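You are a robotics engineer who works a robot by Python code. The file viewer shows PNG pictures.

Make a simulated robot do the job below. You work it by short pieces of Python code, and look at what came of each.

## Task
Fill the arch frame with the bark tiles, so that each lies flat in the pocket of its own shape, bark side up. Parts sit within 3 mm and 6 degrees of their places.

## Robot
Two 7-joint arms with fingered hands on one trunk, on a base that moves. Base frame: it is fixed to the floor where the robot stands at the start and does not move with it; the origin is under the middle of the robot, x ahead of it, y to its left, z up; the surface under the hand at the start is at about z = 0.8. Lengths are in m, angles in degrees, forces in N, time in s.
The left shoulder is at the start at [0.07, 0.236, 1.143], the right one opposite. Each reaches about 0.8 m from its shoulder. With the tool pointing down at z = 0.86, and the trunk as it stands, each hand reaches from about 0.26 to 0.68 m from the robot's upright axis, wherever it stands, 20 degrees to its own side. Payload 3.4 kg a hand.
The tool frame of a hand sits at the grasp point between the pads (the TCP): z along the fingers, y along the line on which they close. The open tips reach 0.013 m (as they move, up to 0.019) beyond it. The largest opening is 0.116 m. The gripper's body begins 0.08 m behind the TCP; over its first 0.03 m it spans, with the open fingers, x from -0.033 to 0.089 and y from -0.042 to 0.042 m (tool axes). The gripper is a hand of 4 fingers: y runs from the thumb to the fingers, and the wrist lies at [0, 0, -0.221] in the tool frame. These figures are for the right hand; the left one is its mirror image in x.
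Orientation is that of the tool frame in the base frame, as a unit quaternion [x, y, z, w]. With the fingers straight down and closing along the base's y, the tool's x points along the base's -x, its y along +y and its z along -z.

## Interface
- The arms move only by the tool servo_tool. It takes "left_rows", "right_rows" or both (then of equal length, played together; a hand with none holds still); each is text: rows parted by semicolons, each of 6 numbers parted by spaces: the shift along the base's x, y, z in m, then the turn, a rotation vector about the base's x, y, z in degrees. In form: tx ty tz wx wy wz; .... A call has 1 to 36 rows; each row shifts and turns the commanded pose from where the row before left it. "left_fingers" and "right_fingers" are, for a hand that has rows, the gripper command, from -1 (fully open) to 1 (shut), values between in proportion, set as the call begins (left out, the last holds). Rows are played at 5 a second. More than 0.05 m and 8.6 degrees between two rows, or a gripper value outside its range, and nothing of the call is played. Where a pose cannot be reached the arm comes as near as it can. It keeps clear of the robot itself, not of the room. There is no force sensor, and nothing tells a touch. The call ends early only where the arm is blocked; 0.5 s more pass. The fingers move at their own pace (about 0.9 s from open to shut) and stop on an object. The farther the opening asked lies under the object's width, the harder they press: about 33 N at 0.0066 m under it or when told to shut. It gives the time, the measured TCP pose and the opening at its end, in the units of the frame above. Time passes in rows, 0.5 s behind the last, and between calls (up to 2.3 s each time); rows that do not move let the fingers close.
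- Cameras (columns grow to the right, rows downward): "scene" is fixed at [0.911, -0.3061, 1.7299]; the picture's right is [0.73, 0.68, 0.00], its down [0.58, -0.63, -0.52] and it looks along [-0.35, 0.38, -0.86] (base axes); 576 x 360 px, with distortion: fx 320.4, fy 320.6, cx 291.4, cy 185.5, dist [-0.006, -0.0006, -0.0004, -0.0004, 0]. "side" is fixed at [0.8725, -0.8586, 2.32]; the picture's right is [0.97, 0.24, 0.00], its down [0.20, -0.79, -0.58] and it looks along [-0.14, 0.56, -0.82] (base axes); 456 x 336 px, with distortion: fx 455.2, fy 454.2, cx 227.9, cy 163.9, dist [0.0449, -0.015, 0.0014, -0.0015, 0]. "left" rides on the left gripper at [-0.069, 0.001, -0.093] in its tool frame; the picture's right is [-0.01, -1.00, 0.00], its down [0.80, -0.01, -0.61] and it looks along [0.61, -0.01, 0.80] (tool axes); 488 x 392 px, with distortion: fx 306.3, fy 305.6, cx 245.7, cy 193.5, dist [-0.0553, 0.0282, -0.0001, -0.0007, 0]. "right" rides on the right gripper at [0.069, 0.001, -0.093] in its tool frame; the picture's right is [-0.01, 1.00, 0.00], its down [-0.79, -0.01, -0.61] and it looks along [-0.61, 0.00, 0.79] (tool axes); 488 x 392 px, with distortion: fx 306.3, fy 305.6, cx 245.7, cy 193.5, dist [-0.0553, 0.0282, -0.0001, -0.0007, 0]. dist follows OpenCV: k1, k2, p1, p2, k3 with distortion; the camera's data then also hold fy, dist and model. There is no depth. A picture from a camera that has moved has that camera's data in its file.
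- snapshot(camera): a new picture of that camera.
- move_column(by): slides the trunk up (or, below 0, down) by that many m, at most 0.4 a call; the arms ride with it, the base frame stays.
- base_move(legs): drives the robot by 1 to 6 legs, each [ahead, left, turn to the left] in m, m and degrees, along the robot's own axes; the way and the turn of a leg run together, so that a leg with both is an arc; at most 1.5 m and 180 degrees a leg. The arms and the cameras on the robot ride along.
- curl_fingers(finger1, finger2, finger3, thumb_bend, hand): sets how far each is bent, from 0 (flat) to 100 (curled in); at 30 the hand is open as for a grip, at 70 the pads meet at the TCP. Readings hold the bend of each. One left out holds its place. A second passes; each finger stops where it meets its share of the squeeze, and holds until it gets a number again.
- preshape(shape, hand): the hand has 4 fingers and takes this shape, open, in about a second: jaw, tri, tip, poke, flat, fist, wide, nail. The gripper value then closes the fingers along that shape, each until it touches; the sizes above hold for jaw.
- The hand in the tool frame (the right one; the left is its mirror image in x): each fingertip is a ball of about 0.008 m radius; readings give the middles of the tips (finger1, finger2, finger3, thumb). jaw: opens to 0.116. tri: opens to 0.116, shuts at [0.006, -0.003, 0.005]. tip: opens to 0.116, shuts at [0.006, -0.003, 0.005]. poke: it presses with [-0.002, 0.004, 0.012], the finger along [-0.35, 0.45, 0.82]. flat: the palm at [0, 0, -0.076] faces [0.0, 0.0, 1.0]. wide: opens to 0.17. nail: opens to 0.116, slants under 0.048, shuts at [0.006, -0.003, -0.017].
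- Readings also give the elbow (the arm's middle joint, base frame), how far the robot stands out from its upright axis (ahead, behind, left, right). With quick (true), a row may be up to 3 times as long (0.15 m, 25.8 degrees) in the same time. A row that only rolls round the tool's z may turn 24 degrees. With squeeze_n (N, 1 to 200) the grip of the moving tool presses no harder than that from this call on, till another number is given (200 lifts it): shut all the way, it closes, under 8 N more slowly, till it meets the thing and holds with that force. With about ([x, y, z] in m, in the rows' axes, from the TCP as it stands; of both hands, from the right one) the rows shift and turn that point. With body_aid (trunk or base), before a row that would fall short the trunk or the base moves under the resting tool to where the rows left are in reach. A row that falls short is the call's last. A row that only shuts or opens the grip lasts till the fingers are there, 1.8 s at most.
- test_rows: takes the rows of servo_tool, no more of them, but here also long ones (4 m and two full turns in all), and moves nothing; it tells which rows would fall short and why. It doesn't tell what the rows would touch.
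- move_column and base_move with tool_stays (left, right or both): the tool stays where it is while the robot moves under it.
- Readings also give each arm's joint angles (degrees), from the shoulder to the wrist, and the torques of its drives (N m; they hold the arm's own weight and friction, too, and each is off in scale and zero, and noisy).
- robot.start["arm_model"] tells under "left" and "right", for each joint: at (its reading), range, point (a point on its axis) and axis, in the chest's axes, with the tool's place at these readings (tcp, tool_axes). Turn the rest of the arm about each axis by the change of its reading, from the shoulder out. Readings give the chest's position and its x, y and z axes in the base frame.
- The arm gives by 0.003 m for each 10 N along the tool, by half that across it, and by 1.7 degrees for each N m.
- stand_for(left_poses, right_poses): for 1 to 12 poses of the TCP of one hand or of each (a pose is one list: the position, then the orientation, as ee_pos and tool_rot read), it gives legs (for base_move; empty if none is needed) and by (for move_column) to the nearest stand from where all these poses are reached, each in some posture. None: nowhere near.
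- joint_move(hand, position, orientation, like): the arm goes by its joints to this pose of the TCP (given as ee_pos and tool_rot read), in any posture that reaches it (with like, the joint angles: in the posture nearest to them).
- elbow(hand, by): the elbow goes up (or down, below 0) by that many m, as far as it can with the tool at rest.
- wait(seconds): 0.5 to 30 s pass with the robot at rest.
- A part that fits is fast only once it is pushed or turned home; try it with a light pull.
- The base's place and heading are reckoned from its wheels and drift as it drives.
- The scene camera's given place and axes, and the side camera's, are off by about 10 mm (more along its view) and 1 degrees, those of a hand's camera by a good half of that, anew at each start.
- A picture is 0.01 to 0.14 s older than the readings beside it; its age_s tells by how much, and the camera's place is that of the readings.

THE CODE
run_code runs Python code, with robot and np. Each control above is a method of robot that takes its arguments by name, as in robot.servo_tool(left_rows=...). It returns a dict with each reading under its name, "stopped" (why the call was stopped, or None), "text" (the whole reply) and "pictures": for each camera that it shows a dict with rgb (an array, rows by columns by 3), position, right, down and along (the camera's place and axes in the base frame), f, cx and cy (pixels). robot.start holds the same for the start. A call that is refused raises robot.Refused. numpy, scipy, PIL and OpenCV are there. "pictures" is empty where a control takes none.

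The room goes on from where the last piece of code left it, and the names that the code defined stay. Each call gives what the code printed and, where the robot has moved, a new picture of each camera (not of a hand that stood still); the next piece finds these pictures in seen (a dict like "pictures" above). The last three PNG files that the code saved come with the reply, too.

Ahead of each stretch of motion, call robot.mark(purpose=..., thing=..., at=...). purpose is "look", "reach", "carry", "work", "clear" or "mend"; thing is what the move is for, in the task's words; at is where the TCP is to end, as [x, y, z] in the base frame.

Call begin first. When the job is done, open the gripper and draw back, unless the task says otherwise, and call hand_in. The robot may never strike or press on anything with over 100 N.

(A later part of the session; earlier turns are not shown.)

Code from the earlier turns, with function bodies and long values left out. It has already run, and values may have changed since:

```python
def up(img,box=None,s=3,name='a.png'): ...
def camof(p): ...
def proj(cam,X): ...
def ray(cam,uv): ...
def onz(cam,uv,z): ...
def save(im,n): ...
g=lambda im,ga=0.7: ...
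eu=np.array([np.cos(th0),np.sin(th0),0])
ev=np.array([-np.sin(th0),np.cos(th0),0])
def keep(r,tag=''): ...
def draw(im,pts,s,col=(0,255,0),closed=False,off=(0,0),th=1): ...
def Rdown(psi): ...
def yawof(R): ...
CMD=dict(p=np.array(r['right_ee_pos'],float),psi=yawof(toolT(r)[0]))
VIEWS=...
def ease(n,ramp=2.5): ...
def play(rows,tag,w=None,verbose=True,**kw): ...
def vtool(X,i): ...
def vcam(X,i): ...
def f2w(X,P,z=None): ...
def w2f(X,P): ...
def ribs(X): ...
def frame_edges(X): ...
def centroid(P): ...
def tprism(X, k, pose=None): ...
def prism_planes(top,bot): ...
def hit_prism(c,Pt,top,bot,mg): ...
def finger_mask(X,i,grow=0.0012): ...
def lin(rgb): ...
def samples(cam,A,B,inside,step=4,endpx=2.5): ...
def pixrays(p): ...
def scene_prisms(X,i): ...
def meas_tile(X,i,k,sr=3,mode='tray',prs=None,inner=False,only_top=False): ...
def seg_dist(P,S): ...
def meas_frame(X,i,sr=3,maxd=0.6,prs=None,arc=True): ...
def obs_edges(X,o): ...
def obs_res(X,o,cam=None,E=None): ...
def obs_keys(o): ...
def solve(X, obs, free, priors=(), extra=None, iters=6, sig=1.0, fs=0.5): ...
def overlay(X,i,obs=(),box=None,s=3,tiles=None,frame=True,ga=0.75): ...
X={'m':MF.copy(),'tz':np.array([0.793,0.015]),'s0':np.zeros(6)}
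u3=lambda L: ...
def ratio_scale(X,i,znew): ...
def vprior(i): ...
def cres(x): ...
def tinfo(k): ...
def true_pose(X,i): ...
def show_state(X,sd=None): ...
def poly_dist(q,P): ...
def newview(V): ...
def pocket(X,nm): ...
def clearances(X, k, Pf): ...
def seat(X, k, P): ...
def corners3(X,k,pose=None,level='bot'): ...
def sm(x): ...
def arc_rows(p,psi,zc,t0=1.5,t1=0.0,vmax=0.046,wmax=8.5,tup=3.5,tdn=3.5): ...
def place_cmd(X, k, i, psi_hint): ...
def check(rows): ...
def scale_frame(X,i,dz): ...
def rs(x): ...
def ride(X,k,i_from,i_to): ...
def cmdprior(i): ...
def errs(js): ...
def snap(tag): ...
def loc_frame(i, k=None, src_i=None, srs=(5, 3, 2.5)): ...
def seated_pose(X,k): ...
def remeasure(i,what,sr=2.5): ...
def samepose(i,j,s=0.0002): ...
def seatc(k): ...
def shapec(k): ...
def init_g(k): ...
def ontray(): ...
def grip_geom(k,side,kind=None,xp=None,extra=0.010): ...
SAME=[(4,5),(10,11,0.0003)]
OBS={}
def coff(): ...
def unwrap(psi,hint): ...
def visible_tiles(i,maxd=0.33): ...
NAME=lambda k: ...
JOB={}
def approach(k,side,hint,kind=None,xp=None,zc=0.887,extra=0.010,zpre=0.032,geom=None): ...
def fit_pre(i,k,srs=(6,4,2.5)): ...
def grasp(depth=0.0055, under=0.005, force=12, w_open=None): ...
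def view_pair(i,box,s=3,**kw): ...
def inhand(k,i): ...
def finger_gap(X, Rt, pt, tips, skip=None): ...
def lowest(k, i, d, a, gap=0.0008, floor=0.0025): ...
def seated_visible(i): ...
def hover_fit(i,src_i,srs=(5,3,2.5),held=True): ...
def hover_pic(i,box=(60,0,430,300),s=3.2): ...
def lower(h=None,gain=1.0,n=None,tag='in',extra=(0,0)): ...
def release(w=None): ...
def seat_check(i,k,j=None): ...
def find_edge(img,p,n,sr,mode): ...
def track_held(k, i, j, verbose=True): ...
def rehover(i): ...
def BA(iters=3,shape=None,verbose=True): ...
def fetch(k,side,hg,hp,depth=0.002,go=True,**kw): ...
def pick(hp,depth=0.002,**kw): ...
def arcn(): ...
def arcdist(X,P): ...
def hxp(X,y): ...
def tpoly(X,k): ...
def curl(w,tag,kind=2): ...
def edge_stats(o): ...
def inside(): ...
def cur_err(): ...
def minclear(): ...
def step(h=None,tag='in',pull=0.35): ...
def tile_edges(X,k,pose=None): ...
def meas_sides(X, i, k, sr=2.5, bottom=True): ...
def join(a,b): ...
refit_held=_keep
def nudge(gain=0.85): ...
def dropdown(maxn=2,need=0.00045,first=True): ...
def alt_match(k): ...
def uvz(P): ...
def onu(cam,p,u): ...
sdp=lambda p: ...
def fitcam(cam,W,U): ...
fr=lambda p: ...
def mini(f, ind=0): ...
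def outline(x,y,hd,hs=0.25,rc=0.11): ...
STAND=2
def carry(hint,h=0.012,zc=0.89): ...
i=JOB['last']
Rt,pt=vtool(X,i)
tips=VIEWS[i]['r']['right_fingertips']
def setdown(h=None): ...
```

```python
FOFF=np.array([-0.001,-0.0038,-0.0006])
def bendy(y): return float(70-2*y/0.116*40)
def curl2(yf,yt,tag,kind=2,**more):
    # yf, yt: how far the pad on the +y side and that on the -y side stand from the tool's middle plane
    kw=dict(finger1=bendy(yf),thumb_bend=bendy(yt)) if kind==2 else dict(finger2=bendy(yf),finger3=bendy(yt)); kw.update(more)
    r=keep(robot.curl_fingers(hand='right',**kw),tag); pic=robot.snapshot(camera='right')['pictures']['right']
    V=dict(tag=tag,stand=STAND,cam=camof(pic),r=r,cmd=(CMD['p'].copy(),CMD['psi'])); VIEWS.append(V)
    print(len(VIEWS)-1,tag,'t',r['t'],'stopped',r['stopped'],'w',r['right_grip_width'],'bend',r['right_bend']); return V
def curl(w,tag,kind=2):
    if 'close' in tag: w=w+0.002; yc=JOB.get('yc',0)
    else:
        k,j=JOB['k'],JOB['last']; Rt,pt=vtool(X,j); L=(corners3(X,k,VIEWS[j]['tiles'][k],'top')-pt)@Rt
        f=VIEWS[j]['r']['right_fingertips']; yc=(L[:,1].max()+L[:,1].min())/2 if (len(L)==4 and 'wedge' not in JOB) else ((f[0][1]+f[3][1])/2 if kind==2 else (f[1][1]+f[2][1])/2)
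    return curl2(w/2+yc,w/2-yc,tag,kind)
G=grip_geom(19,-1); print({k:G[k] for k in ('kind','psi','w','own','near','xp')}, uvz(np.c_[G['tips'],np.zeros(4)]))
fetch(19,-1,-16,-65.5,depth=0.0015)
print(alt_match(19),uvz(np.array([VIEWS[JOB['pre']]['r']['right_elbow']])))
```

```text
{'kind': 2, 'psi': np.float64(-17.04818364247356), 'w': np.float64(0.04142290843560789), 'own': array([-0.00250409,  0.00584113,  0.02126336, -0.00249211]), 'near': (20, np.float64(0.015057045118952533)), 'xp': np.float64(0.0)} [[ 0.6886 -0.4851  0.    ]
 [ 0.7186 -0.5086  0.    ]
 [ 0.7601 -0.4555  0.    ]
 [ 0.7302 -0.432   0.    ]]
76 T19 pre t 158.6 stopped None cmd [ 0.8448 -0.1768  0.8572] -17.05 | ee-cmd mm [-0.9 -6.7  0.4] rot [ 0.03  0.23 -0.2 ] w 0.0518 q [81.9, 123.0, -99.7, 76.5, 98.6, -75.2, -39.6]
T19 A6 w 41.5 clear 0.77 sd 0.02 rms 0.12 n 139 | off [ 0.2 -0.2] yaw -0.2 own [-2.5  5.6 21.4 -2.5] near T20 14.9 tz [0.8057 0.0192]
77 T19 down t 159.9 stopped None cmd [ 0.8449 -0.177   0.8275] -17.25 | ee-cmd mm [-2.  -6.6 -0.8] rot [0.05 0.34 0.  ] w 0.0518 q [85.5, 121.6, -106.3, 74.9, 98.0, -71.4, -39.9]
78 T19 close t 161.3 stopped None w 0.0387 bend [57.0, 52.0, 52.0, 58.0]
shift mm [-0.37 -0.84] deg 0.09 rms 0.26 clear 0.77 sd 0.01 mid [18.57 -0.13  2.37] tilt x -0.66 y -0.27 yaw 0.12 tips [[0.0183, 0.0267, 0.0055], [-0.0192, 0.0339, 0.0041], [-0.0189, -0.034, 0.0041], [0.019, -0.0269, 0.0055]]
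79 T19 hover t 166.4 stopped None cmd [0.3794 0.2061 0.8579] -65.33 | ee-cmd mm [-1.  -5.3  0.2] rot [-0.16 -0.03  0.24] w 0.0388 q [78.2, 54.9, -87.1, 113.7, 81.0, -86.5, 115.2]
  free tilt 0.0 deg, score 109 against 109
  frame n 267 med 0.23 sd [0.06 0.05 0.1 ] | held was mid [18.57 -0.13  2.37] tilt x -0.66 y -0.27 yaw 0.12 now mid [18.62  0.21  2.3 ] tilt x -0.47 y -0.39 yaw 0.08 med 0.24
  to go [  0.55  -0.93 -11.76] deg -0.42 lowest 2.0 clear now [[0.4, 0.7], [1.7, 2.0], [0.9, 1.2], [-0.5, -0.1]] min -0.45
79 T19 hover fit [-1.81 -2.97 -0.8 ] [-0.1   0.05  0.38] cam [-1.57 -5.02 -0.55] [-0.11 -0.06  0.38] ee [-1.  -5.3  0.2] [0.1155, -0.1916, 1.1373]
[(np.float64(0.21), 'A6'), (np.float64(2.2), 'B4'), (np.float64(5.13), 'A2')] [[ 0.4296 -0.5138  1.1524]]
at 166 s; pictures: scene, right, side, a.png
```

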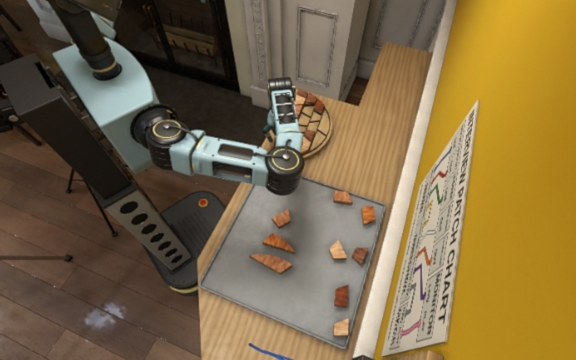

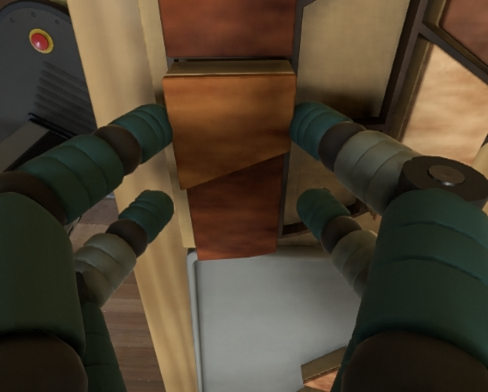

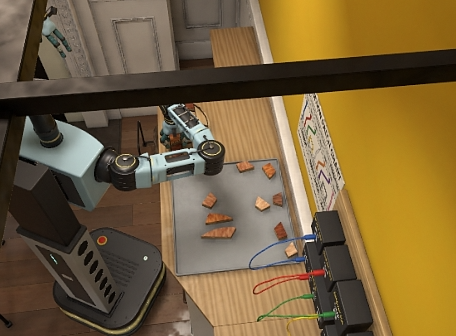

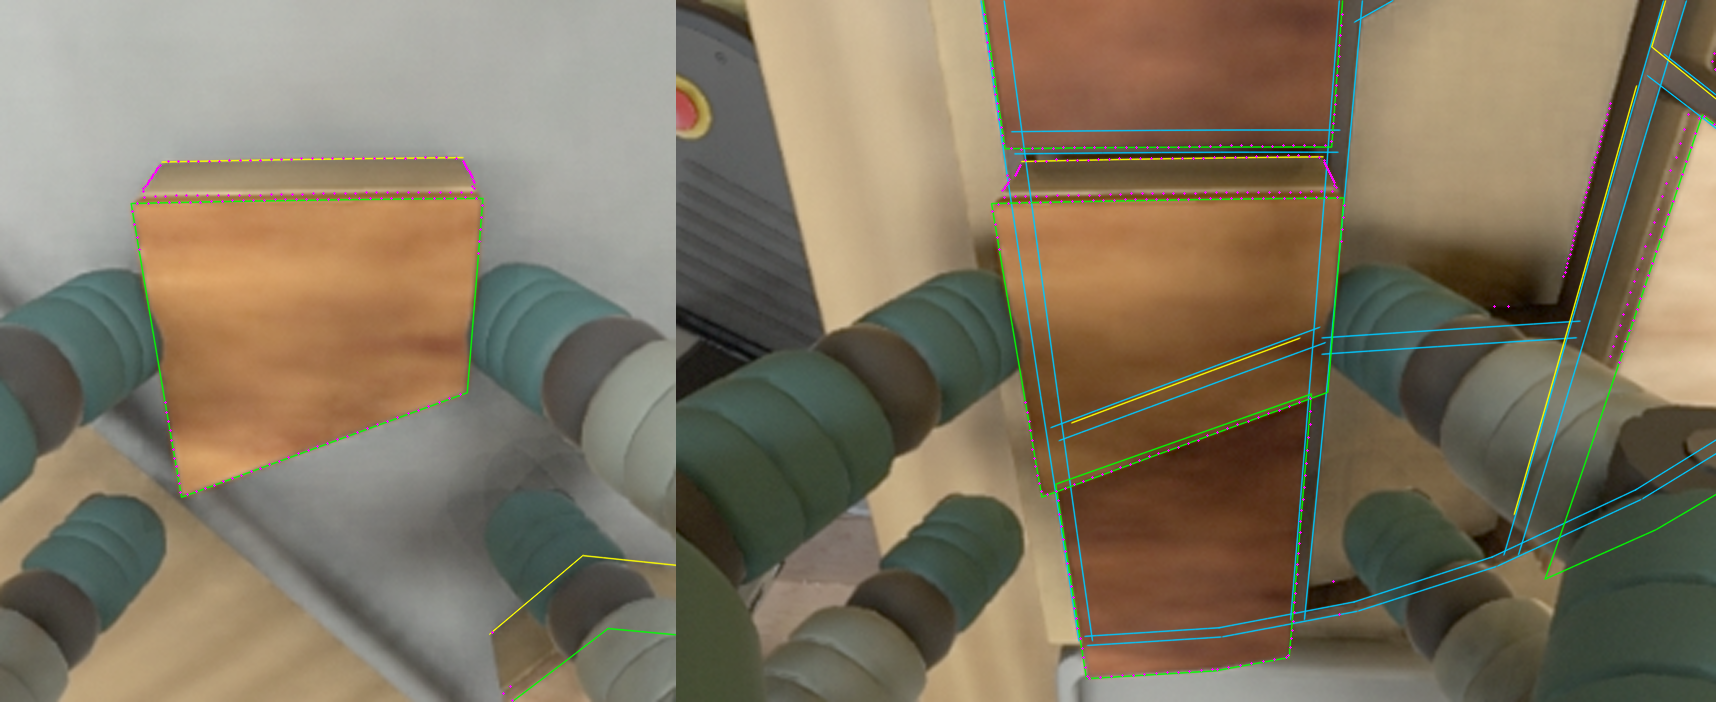

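```python
setdown(0.003)
```

```text
80 T19 hover2 t 167.1 stopped None cmd [0.3796 0.2055 0.8549] -65.76 | ee-cmd mm [-0.6 -4.8  0.8] rot [-0.25  0.03  0.25] w 0.0388 q [77.9, 55.1, -87.2, 113.8, 80.8, -86.3, 115.6]
  free tilt 0.1 deg, score 103 against 103
  frame n 318 med 0.17 sd [0.04 0.04 0.09] | held was mid [18.57 -0.13  2.37] tilt x -0.66 y -0.27 yaw 0.12 now mid [18.6   0.23  2.33] tilt x -0.47 y -0.41 yaw 0.08 med 0.26
  to go [-0.66 -0.14 -9.83] deg 0.11 lowest 2.0 clear now [[1.5, 1.4], [0.4, 0.4], [0.1, 0.0], [1.0, 0.9]] min 0.05
80 T19 hover2 fit [-0.87 -3.11  0.26] [-0.12  0.1   0.26] cam [-1.29 -6.39  1.11] [-0.17  0.09  0.15] ee [-0.6 -4.8  0.8] [0.1156, -0.1916, 1.1373]
81 T19 in t 168.1 stopped None cmd [0.379  0.2056 0.8481] -65.64 | ee-cmd mm [-1.5 -6.4  1. ] rot [-0.25  0.03  0.14] w 0.0388 q [77.2, 54.8, -87.6, 113.4, 80.1, -85.6, 115.6]
  free tilt 0.1 deg, score 88 against 88
  frame n 304 med 0.19 sd [0.05 0.04 0.08] | held was mid [18.57 -0.13  2.37] tilt x -0.66 y -0.27 yaw 0.12 now mid [18.59  0.25  2.35] tilt x -0.91 y -0.39 yaw 0.07 med 0.23
  to go [ 0.19 -0.05 -2.71] deg 0.07 lowest 2.0 clear now [[0.7, 0.6], [1.0, 0.9], [0.9, 0.9], [0.7, 0.6]] min 0.59
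81 T19 in fit [-1.23 -3.17 -0.  ] [-0.11  0.05  0.19] cam [-1.67 -4.93 -0.42] [-0.14 -0.06  0.09] ee [-1.5 -6.4  1. ] [0.1155, -0.1916, 1.1373]
  underside over floor [2.6 3.3 2.7 2.2]
82 T19 open t 169.0 stopped None w 0.0541 bend [52.0, 52.0, 52.0, 52.0]
  seated? corner heights [ 0.1  0.2 -0.2 -0.3] sd z 0.16 shift [-0.5 -0. ] med 0.19 n [28 28 18 33  0  0  0  0  0  0  0 31] clear [[0.1, 0.2], [1.1, 1.2], [1.3, 1.4], [0.6, 0.7]]
  moved on release [-0.44 -0.16 -2.77]
  as flat: med 0.20 clear [[0.3, 0.4], [1.0, 1.2], [1.2, 1.3], [0.4, 0.7]]
at 169 s; pictures: scene, right, side, a.png
```

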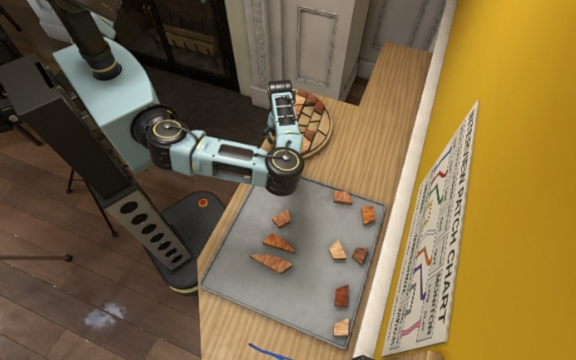

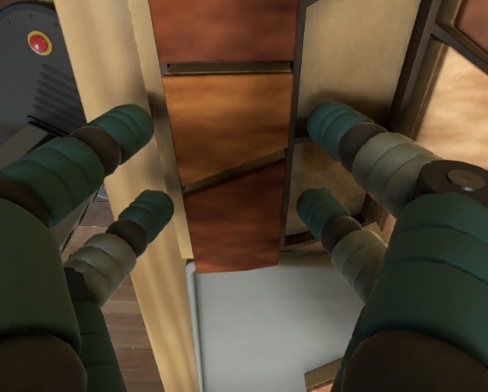

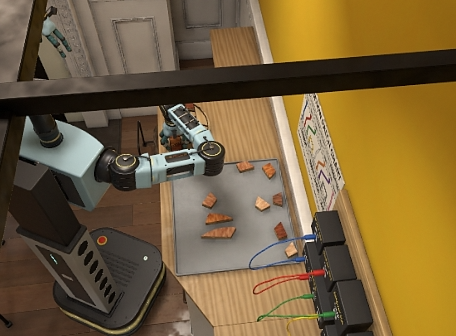

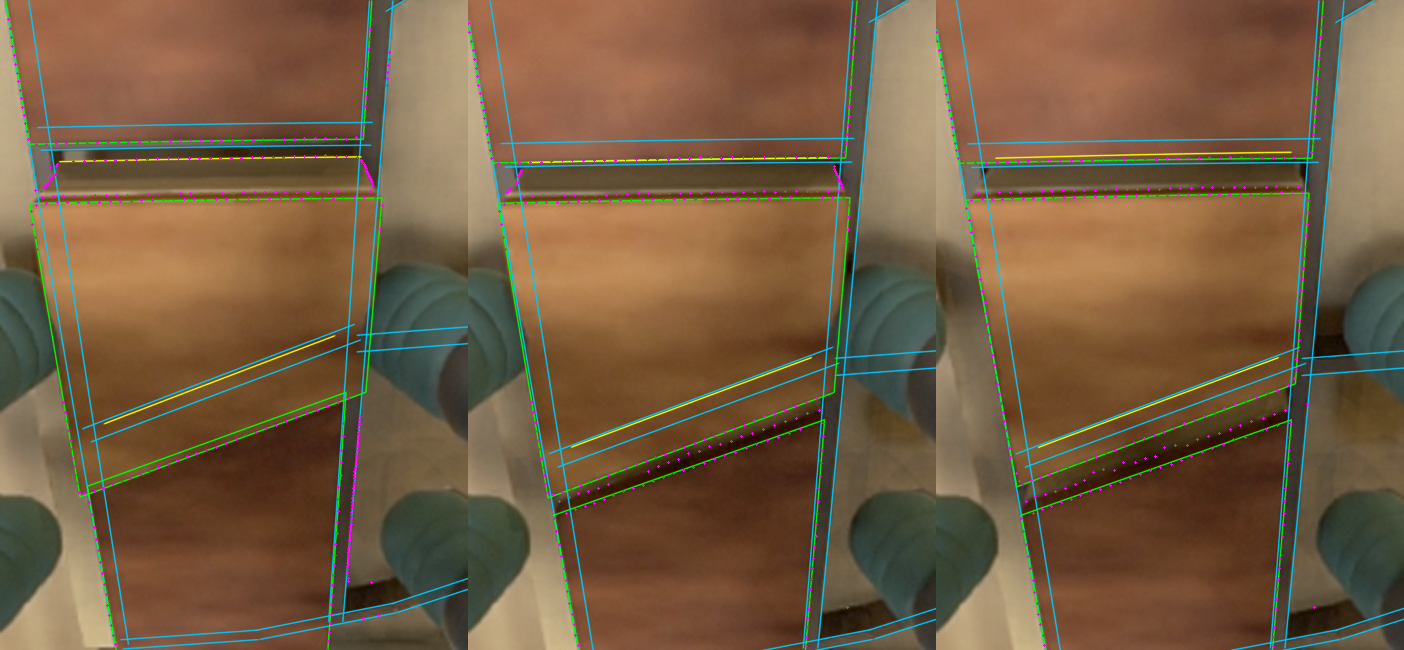

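```python
def W(u,v,z): return u*eu+v*ev+[0,0,z]
def wall_overlay(i,s=2.5,lines=((0.851,0.80,(255,0,0)),(0.851,0.86,(0,0,255)),(0.851,0.88,(0,255,255)),(0.851,0.91,(255,0,255)))):
    cam=vcam(X,i); im=overlay(X,i,[o for key,o in OBS.items() if key[0]==i],s=s,frame=False)
    for u,z,col in lines:
        P=np.array([W(u,v,z) for v in np.linspace(-1.2,0.3,150)]); Y=(P-cam['c'])@cam['R'].T; ok=(Y[:,2]>0.02)&(np.hypot(Y[:,0],Y[:,1])<1.2*Y[:,2])
        if ok.sum()>1: draw(im,proj(cam,P[ok]),s,col)
    return im
save(wall_overlay(76),'a.png'); save(wall_overlay(77),'b.png'); save(wall_overlay(69),'c.png')
```

```text
at 169 s; pictures: a.png, b.png, c.png
```

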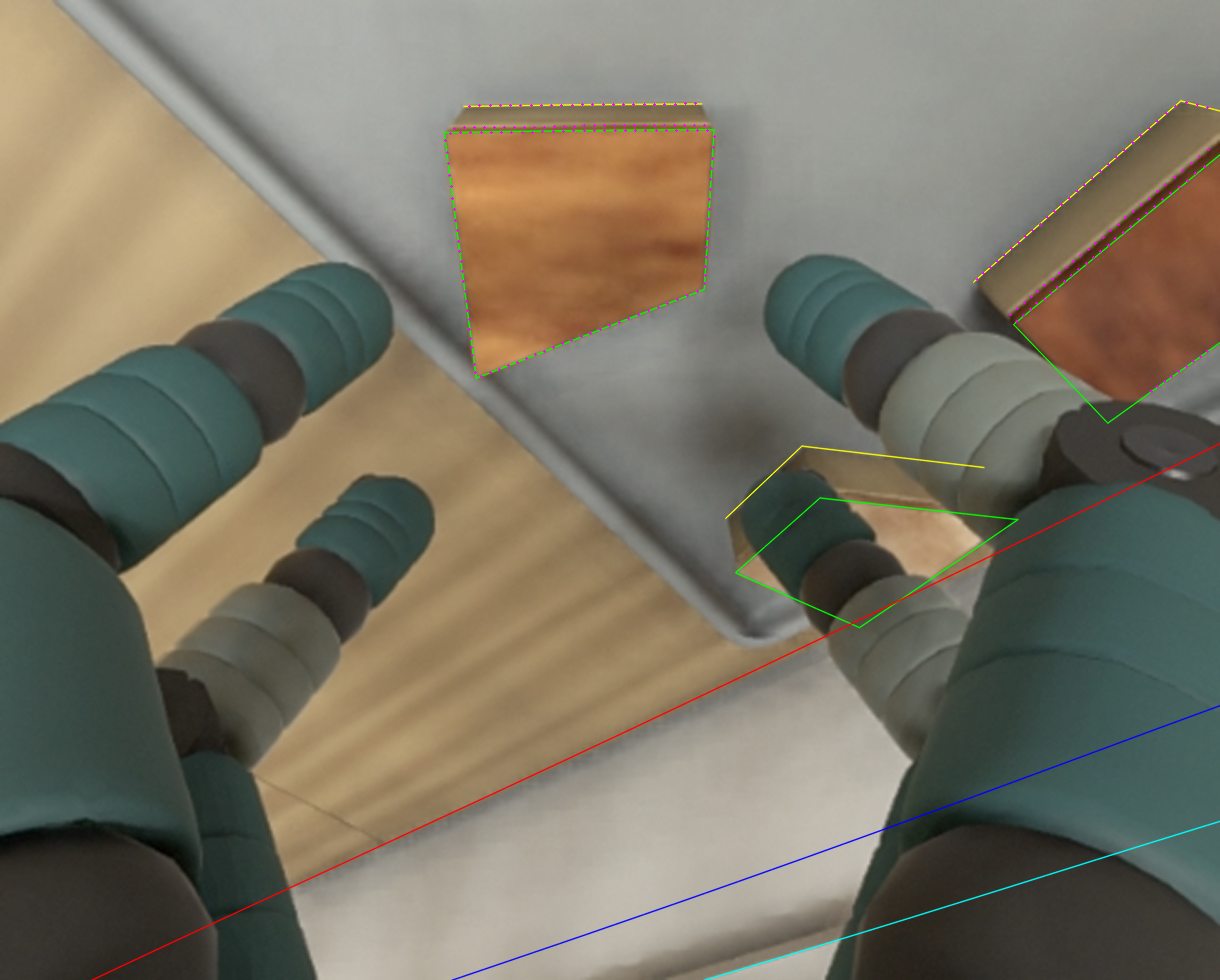

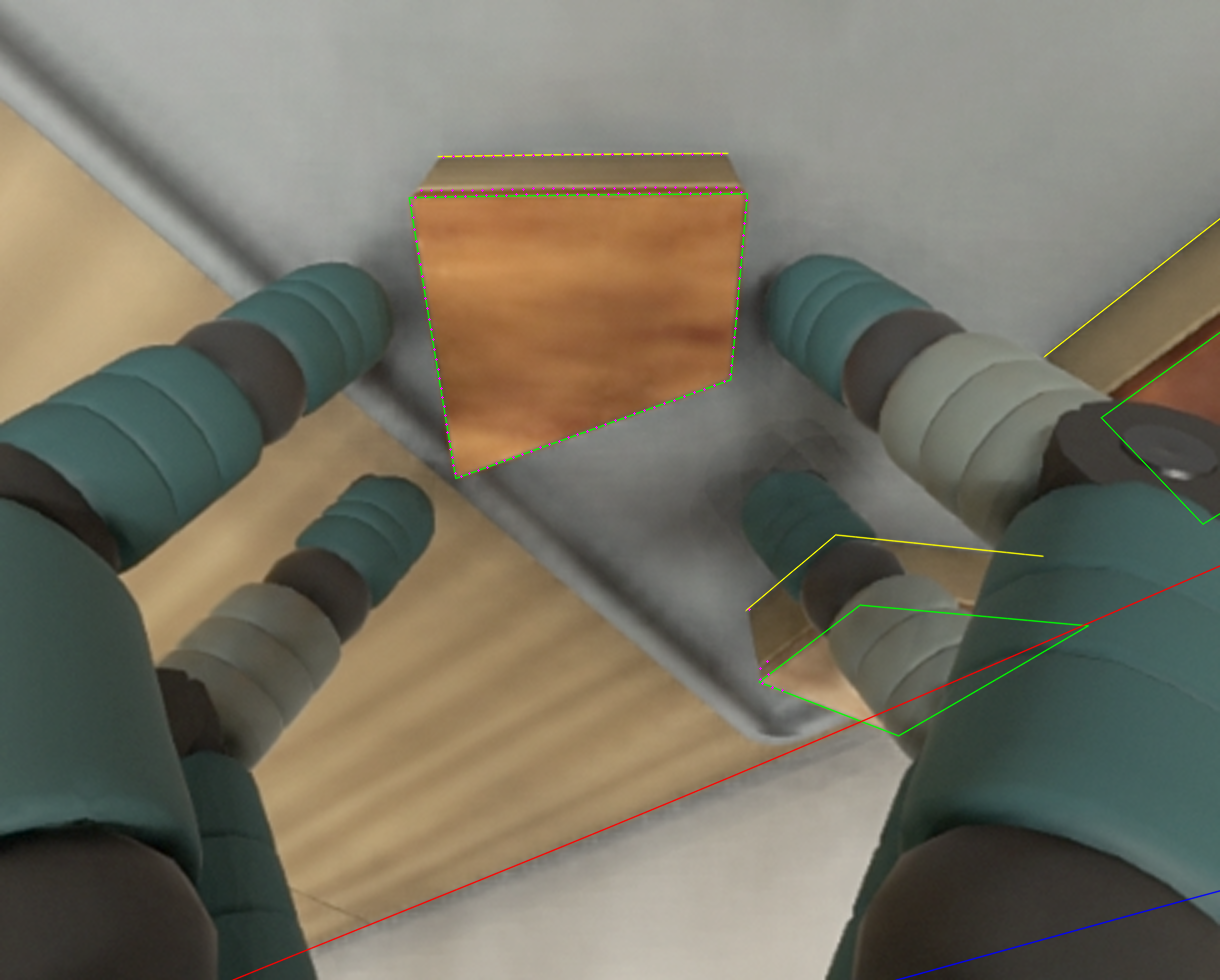

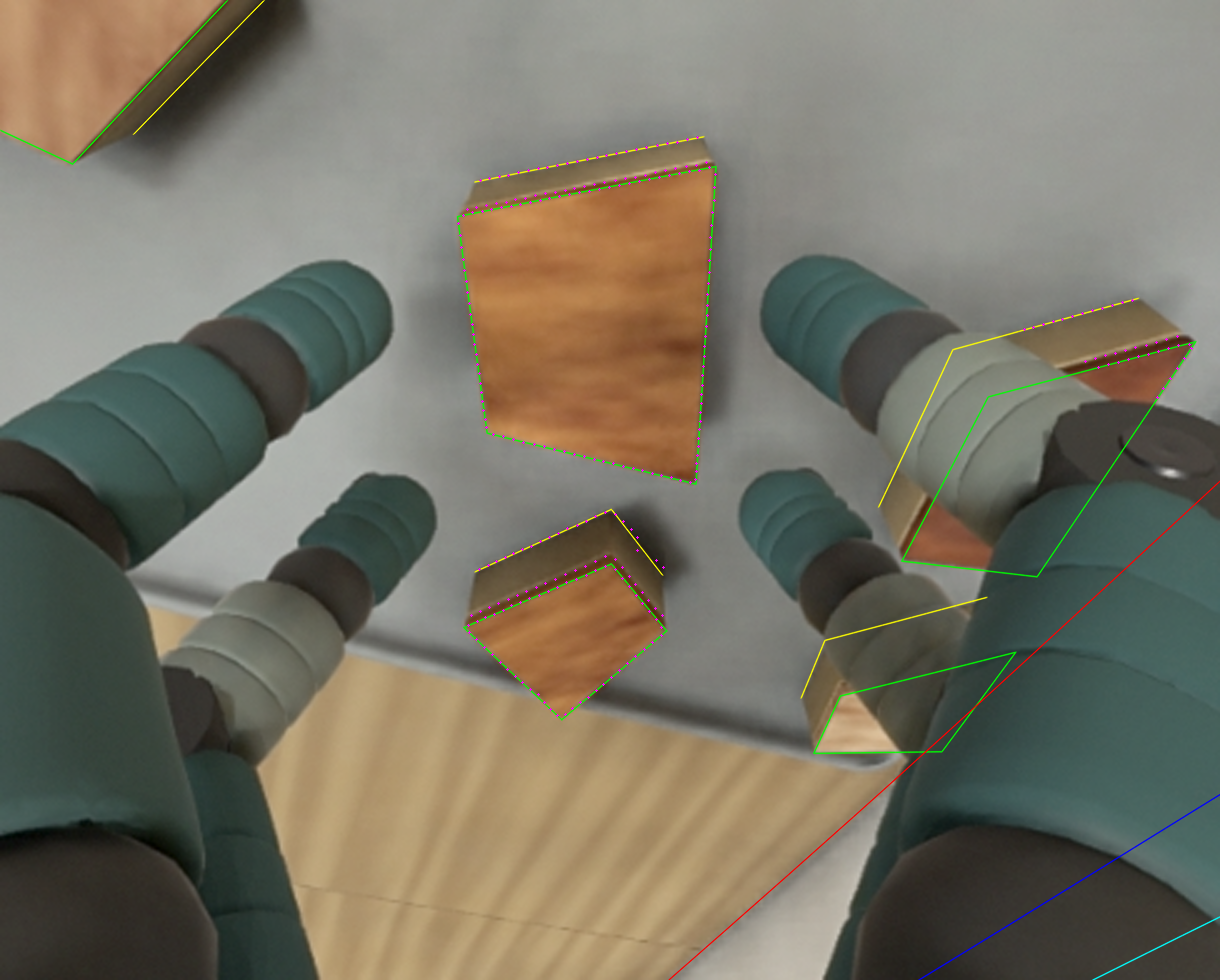

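```python
for i,pts in ((76,[(310,885),(500,797),(700,706),(815,655)]),(77,[(330,952),(600,845),(870,738)]),(69,[(690,975),(860,822)])):
    cam=vcam(X,i); print(i,'cam',uvz(cam['c'][None]),[uvz(onz(cam,np.array(p)/2.5-0.3,0.80))[0,:2].tolist() for p in pts])
cam=vcam(X,76)
for p in [(640,972),(835,915),(700,975),(835,932)]:
    dd=ray(cam,np.array([p])/2.5-0.3)[0]; t=(0.854-cam['c']@eu)/(dd@eu); print(p,uvz((cam['c']+t*dd)[None]))
# rim of the tray
for i,pts in ((76,[(60,0),(320,240),(520,425),(745,635)]),(77,[(0,70),(215,265),(500,500),(775,730)])):
    cam=vcam(X,i); print(i,[[uvz(onz(cam,np.array(p)/2.5-0.3,z))[0,:2].tolist() for p in pts] for z in (0.811,)])
def knuckle(yt):
    b=np.array([0.032,-0.08]); t=np.array([yt,0.005]); d=t-b; L=np.linalg.norm(d); n=np.array([d[1],-d[0]])/L
    return (b+t)/2+n*np.sqrt(max(0.0465**2-L*L/4,0))
def wall_gap(xy,psi,ys):
    # ys: tip y of finger1, finger2, finger3, thumb (signed); largest u reached by knuckles and tips
    R=Rdown(psi); out=[]
    for x,y in zip((0.019,-0.019,-0.019,0.019),ys):
        sgn=1 if len(out)<2 else -1; kn=knuckle(sgn*y)
        out.append(max((np.r_[xy,0]+R@[x,sgn*kn[0],0])@eu+0.0115,(np.r_[xy,0]+R@[x,y,0])@eu+0.008))
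    return np.round(out,4)
for side in (1,-1):
    G=grip_geom(18,side); y=G['w']/2+0.005+0.008; print(side,{k:G[k] for k in ('kind','psi','w','own','near')},wall_gap(G['xy'],G['psi'],[y,y,-y,-y]))
print(tinfo(18),alt_match(18))
```

```text
76 cam [[ 0.677  -0.4269  0.9503]] [[0.8551, -0.735], [0.8545, -0.6218], [0.8554, -0.5336], [0.8568, -0.4922]]
77 cam [[ 0.676  -0.427   0.9203]] [[0.8581, -0.7141], [0.8581, -0.5784], [0.8596, -0.485]]
69 cam [[ 0.6658 -0.3208  0.9496]] [[0.859, -0.7109], [0.8559, -0.5483]]
(640, 972) [[ 0.854  -0.5595  0.8726]]
(835, 915) [[ 0.854  -0.5026  0.8736]]
(700, 975) [[ 0.854  -0.541   0.8775]]
(835, 932) [[ 0.854  -0.5035  0.8771]]
76 [[[0.6319, -0.5009], [0.6821, -0.5], [0.7356, -0.4992], [0.824, -0.4982]]]
77 [[[0.6393, -0.4986], [0.6722, -0.4997], [0.7314, -0.4978], [0.8248, -0.496]]]
1 {'kind': 4, 'psi': np.float64(123.29681826270415), 'w': np.float64(0.033428001871377), 'own': array([-0.00256198, -0.00247662, -0.0024403 , -0.00255976]), 'near': (20, np.float64(0.021307551609414627))} [0.7641 0.756  0.8371 0.8452]
-1 {'kind': 4, 'psi': np.float64(-56.70318173729585), 'w': np.float64(0.033428001871377), 'own': array([-0.0024403 , -0.00255976, -0.00256198, -0.00247662]), 'near': (20, np.float64(0.021307551609414627))} [0.8371 0.8452 0.7641 0.756 ]
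(array([ 0.86471111, -0.07315972]), np.float64(-56.70318173729585), array([[-0.01733761, -0.01757684],
       [ 0.02633109, -0.01771412],
       [ 0.02646886,  0.01585116],
       [-0.0346487 ,  0.01571388]])) [(np.float64(0.31), 'C3'), (np.float64(2.21), 'B5'), (np.float64(2.25), 'B6')]
at 169 s; pictures: none, as the robot has not moved
```

```python
FOFF=np.array([-0.0012,-0.0034,-0.0003]); print((X['co2']*1e3).round(2))
fetch(18,-1,-57,-65.5,go=False,extra=0.018)
i=JOB['pre']; errs([i]); print(alt_match(18),uvz(np.array([VIEWS[i]['r']['right_elbow']])))
G=grip_geom(18,-1); y=G['w']/2+0.013; print(wall_gap(G['xy'],G['psi'],[y,y,-y,-y]))
save(wall_overlay(i,lines=((0.853,0.802,(255,0,0)),(0.853,0.875,(0,255,255)))),'a.png')
```

```text
[-0.44 -3.29 -0.35  1.19  3.04  3.76]
83 T18 pre t 173.0 stopped None cmd [ 0.8668 -0.0741  0.8573] -56.7 | ee-cmd mm [-2.5 -7.4 -0.3] rot [ 0.13 -0.72  0.34] w 0.0497 q [76.4, 106.8, -94.9, 67.5, 100.5, -74.3, 6.8]
T18 C3 w 33.5 clear 0.77 sd 0.05 rms 0.23 n 138 | off [2.  1.2] yaw -0.6 own [-2.5 -2.5 -2.5 -2.5] near T20 23.8 tz [0.8057 0.0192]
stopped before the grip
83 T18 pre fit [-2.51 -4.29 -0.02] [ 0.09 -0.33  0.34] cam [-2.91 -7.41  0.37] [ 0.28 -0.71  0.32] ee [-2.5 -7.4 -0.3] [0.1155, -0.1936, 1.1421]
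[(np.float64(0.23), 'C3'), (np.float64(2.1), 'B5'), (np.float64(2.16), 'B6')] [[ 0.4847 -0.456   1.1505]]
[0.8373 0.8452 0.764  0.7561]
at 173 s; pictures: scene, right, side, a.png
```

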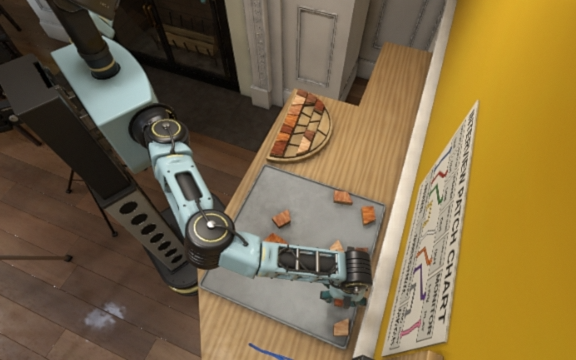

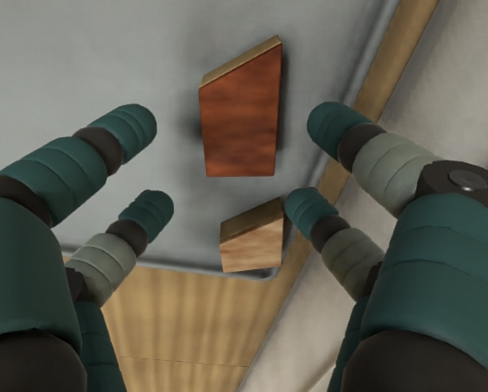

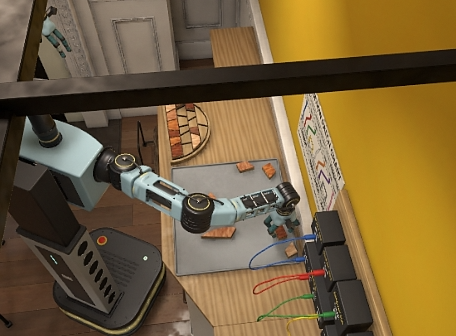

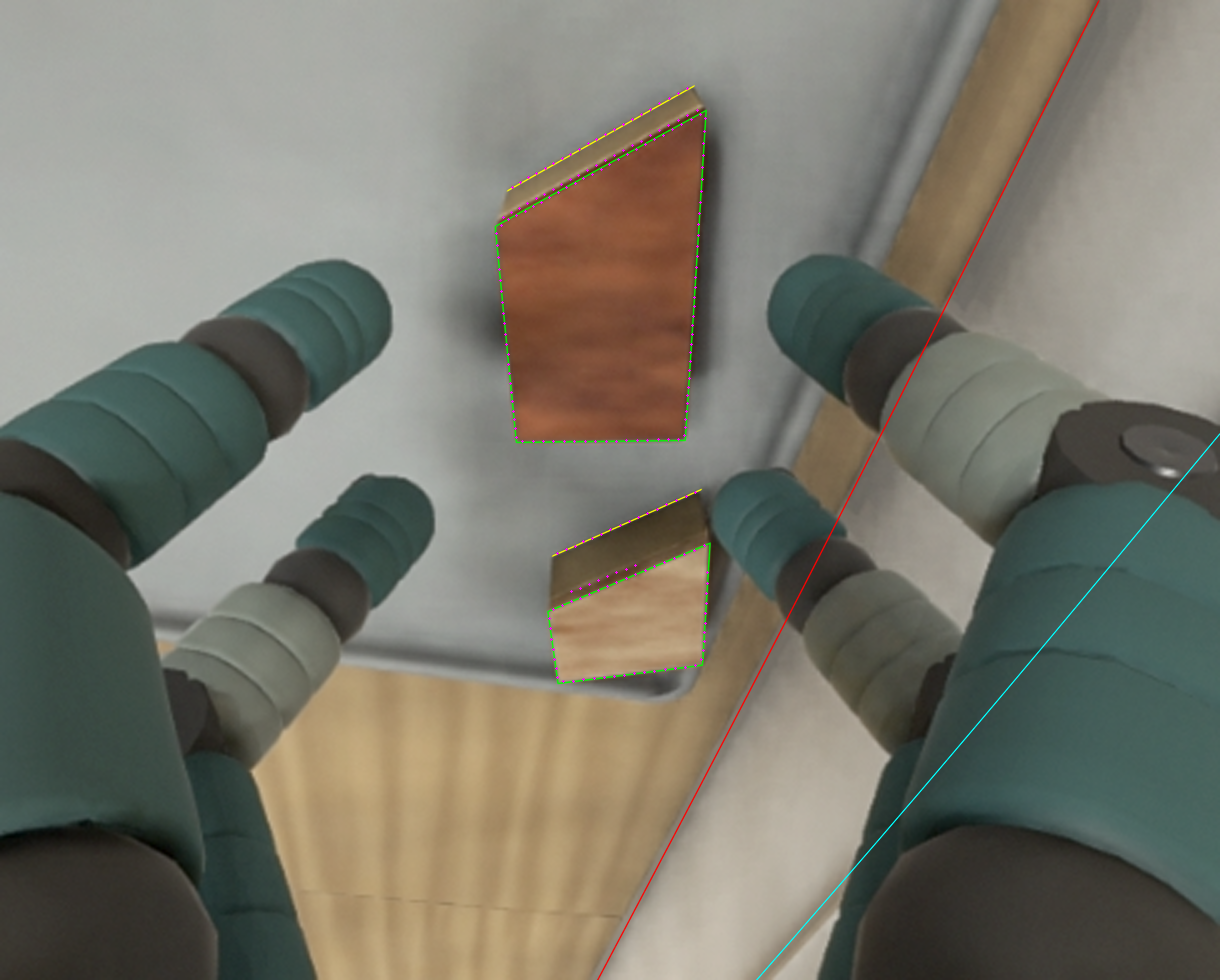

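```python
r=VIEWS[83]['r']; print(r['right_fingertips'],r['right_bend'],r['right_joint torques']); print(VIEWS[76]['r']['right_fingertips'],VIEWS[76]['r']['right_joint torques'])
Rt,pt=vtool(X,83); print(uvz(pt[None]),wall_gap(pt[:2],yawof(Rt),[f[1] for f in r['right_fingertips']]), 'with commanded tips',wall_gap(pt[:2],yawof(Rt),[.0337,.0337,-.0337,-.0337]))
sp=seen['scene']; dp=seen['side']
a=up(g(sp['rgb']),(300,250,400,350),9,'a.png'); b=up(g(dp['rgb']),(240,170,340,270),9,'b.png')
c=up(g(VIEWS[83]['cam']['rgb']),(270,150,488,392),4.5,'c.png')
```

```text
[[0.0183, 0.0337, 0.0049], [-0.0188, 0.0291, 0.0054], [-0.0189, -0.034, 0.0041], [0.019, -0.0338, 0.0048]] [52.0, 55.0, 52.0, 53.0] [3.07, 5.05, 11.9, -4.23, -1.54, 1.76, 0.09]
[[0.0191, 0.0336, 0.004], [-0.0192, 0.0339, 0.0041], [-0.0189, -0.034, 0.0041], [0.0198, -0.0338, 0.0038]] [-3.55, 1.11, 8.99, -2.43, -0.02, -0.08, 0.09]
[[ 0.7788 -0.383   0.8573]] [0.8366 0.8426 0.7578 0.7497] with commanded tips [0.8366 0.8449 0.7581 0.7498]
at 173 s; pictures: a.png, b.png, c.png
```

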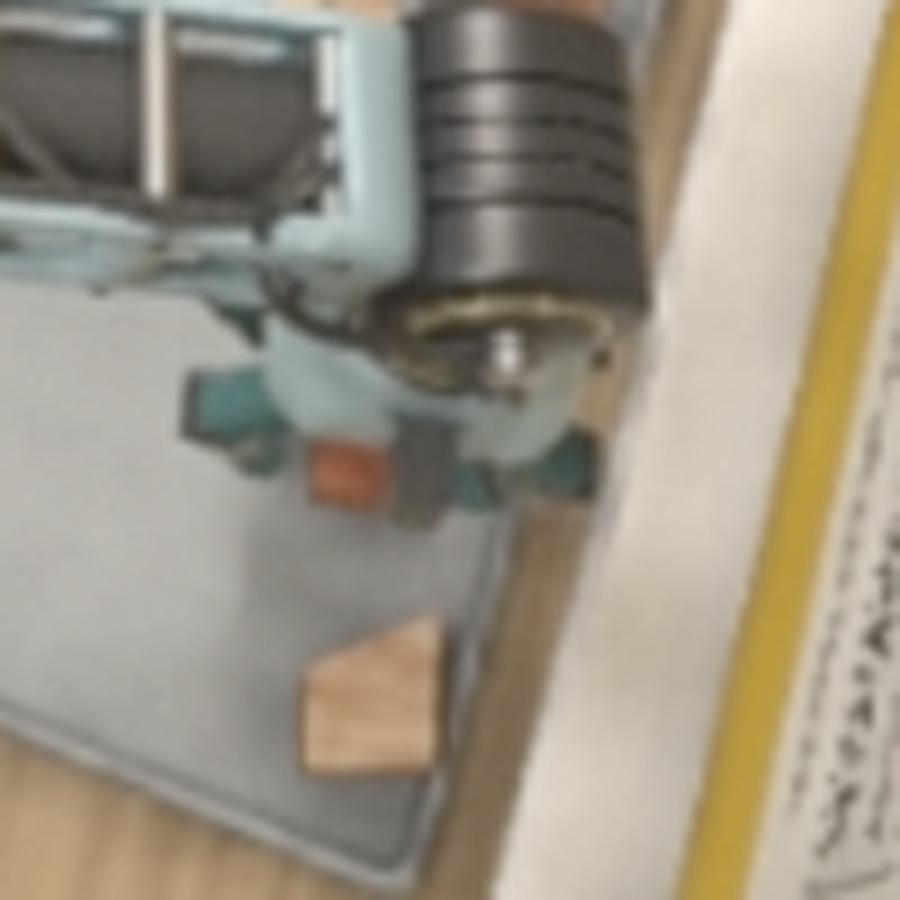

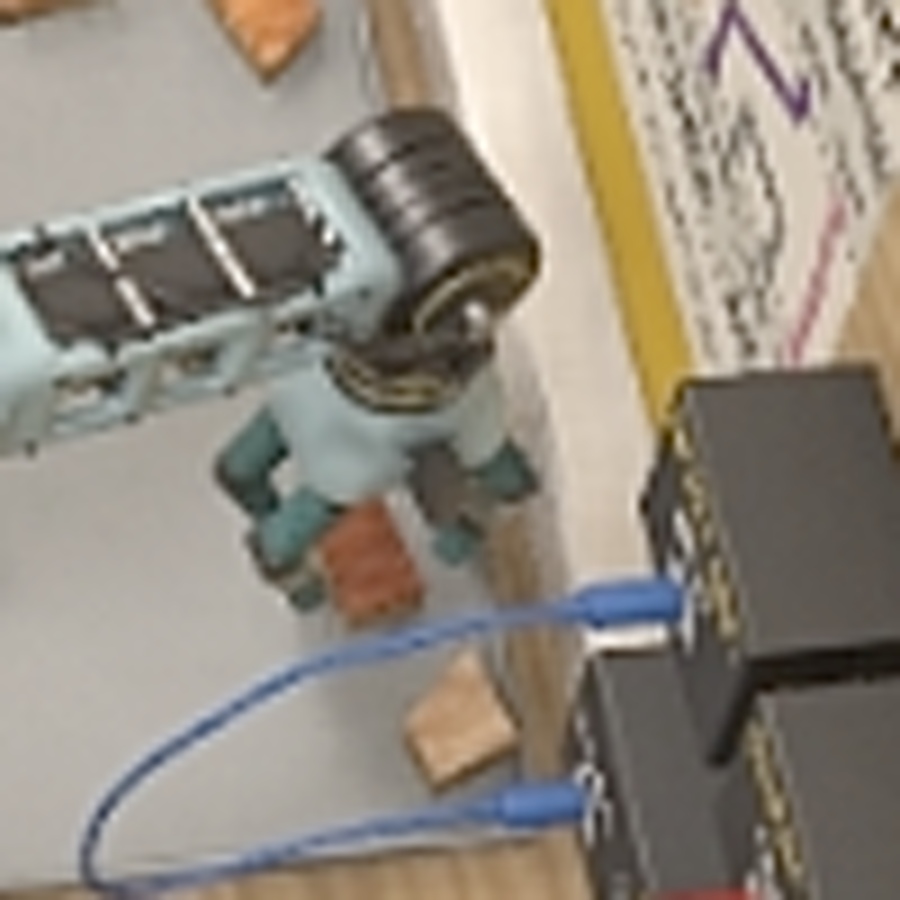

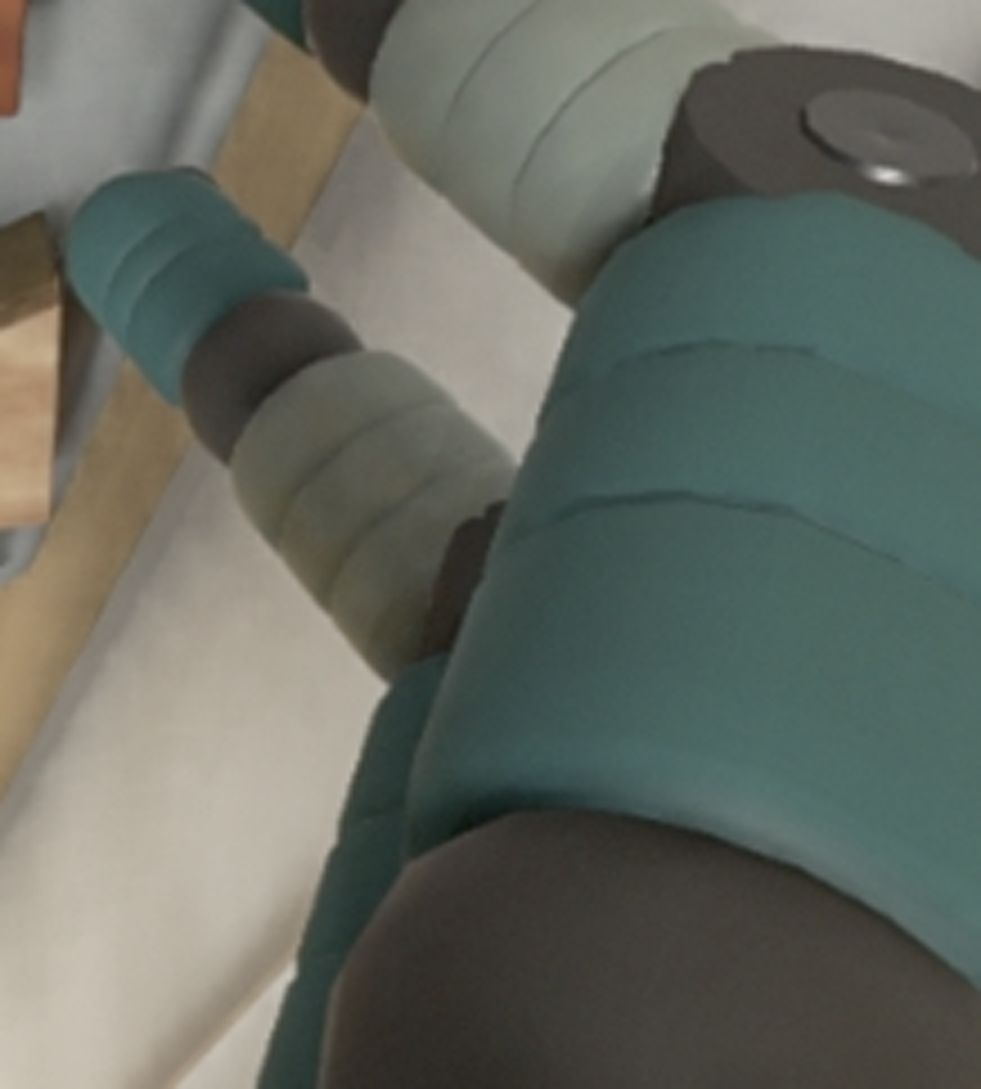

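```python
def geom_off(k,side,kind=None,xp=None,extra=0.010):
    # the plain grip, with the tool's middle set off toward the room by JOB['off'] (along the tool's y)
    G=grip_geom(k,side,kind,xp,extra); o=JOB.get('off',OFF.get(k,0)); yh=Rdown(G['psi'])[:2,1]
    G['xy']=G['xy']-o*yh; G['tips']=G['tips']-o*yh; G['drag']=-(o-JOB.get('yc',0))*yh
    oth={j:(poly_dist(G['tips'],tpoly(X,j))-0.008).min() for j in ontray() if j!=k}
    if oth: j=min(oth,key=oth.get); G['near']=(j,oth[j])
    return G
OFF={18:0.015}
def grasp(depth=0.0055,under=0.005,force=12,w_open=None,h=(0.45,0.4,0.15,0)):
    k,i=JOB['k'],JOB['pre']; G=JOB['geom'](k,JOB['side'],JOB['kind'],JOB['xp'],JOB['extra']); Rt,pt=vtool(X,i)
    d=np.r_[G['xy'],X['tz'].sum()-depth+0.004]-pt; a=(G['psi']-yawof(Rt)+180)%360-180
    n=4; s=np.diff(ease(n)); h=np.array(h); rows=np.c_[h*d[0],h*d[1],s*d[2],np.zeros((n,2)),h*a]
    i1=newview(play(rows,'T%d down'%k,w=w_open)); JOB['down']=i1
    vis=visible_tiles(i1,0.25)
    for sr in (5,3):
        remeasure(i1,vis,sr); solve(X,[OBS[(i1,j)] for j in vis],{'v%d'%i1:None},[vprior(i1)],[cmdprior(i1)])
    remeasure(i1,vis,2.5); print('  torques',VIEWS[i1]['r']['right_joint torques'][4:],'off',((G['xy']-vtool(X,i1)[1][:2])*1e3).round(1),'z %.1f'%((vtool(X,i1)[1][2]-0.004-X['tz'].sum())*1e3))
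    return close(under,force)
def close(under=0.006,force=12):
    k,i1=JOB['k'],JOB['down']; G=JOB['geom'](k,JOB['side'],JOB['kind'],JOB['xp'],JOB['extra']); vis=visible_tiles(i1,0.25)
    if G['kind']==4: i2=newview(play(np.zeros((1,6)),'T%d close'%k,w=G['w']-under,squeeze_n=force))
    else: i2=newview(curl(G['w']-under-0.001,'T%d close'%k,G['kind']))
    nm='p%d_%d'%(k,i2); X[nm]=np.zeros(6); VIEWS[i2]['tiles'][k]=nm; SAME.append((i1,i2)); JOB.update(close=i2,w=G['w'])
    X['v%d'%i2]=X['v%d'%i1].copy(); solve(X,[],{'v%d'%i2:None},[],[samepose(i1,i2)])
    if 'drag' in G:
        Rt,pt=vtool(X,i2); f=VIEWS[i2]['r']['right_fingertips']; ym=(f[1][1]+f[2][1])/2 if G['kind']==-2 else (f[0][1]+f[3][1])/2
        G0=G['xy']+JOB.get('off',OFF.get(k,0))*Rdown(G['psi'])[:2,1]; X[nm][:2]=Rt[:2,1]*((pt[:2]+ym*Rt[:2,1]-G0)@Rt[:2,1])
    return fit_close()
def fit_close(srs=(9,5,3)):
    k,i1,i2=JOB['k'],JOB['down'],JOB['close']; nm=VIEWS[i2]['tiles'][k]; vis=visible_tiles(i1,0.25)
    for sr in srs:
        remeasure(i2,[k],sr); solve(X,[OBS[(i2,k)]],{nm:[0,1,5]})
    remeasure(i2,vis,2.5); OBS[(i2,k)]=None; BA(3,verbose=False); oh,_=refit_held(k,i2,'tray',srs=(4,3,2.5)); VIEWS[i2]['held']=oh
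    P=X['t%d'%k].reshape(-1,2); Q,a=seat(X,k,P); cl=clearances(X,k,Q)*1e3
    print('shift mm',(X[nm][:2]*1e3).round(2),'deg %.2f'%np.degrees(X[nm][5]),'rms %.2f'%obs_res(X,oh).std(),'clear %.2f sd %.2f'%(cl.mean(),cl.std()),inhand(k,i2),'tips',VIEWS[i2]['r']['right_fingertips'])
    return i2
# the touching view must not bias the arm's offset
_cmdprior=cmdprior; LOOSE={83}
def cmdprior(i):
    ks,f,rb_=_cmdprior(i)
    return (ks,(lambda:f()*0.2) if i in LOOSE else f,rb_)
JOB['geom']=geom_off; G=geom_off(18,-1,4,None,0.036); y=G['w']/2+0.018+0.008
print(G['near'],wall_gap(G['xy'],G['psi'],[y,y,-y,-y]))
dxy=G['xy']-np.array([-0.0004,-0.0033])-CMD['p'][:2]; print(dxy)
robot.mark(purpose='reach',thing=NAME(18),at=[round(float(v),3) for v in (*G['xy'],X['tz'].sum())])
i=newview(play(np.array([[dxy[0]*0.55,dxy[1]*0.55,-0.001,0,0,0],[dxy[0]*0.45,dxy[1]*0.45,-0.002,0,0,0]]),'T18 pre2')); JOB['pre']=i; JOB['extra']=0.036
print(VIEWS[i]['r']['right_fingertips'],VIEWS[i]['r']['right_joint torques'])
G=fit_pre(i,18); errs([i])
save(wall_overlay(i,lines=((0.853,0.802,(255,0,0)),(0.853,0.875,(0,255,255)))),'a.png')
```

```text
(20, np.float64(0.02248460091840089)) [0.8281 0.8361 0.7366 0.7287]
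[-0.01264217 -0.0079563 ]
84 T18 pre2 t 174.8 stopped None cmd [ 0.8542 -0.0821  0.8543] -56.7 | ee-cmd mm [-1.9 -6.4  1. ] rot [ 0.15 -0.21 -0.01] w 0.052 q [76.0, 109.6, -95.2, 72.0, 100.5, -73.8, 8.5]
[[0.0183, 0.0337, 0.0049], [-0.0191, 0.0354, 0.0047], [-0.0189, -0.034, 0.0041], [0.019, -0.0338, 0.0048]] [0.85, 4.42, 9.03, -1.8, -0.12, 0.06, 0.07]
T18 C3 w 33.4 clear 0.81 sd 0.05 rms 0.12 n 129 | off [ 0.7 -1. ] yaw -0.4 own [-2.5 -2.5 -2.5 -2.5] near T20 22.6 tz [0.8057 0.0192]
84 T18 pre2 fit [-1.23 -2.53 -0.05] [ 0.13 -0.03  0.24] cam [-2.14 -6.43 -0.32] [ 0.3  -0.15  0.16] ee [-1.9 -6.4  1. ] [0.1171, -0.1931, 1.1424]
at 175 s; pictures: scene, right, side, a.png
```

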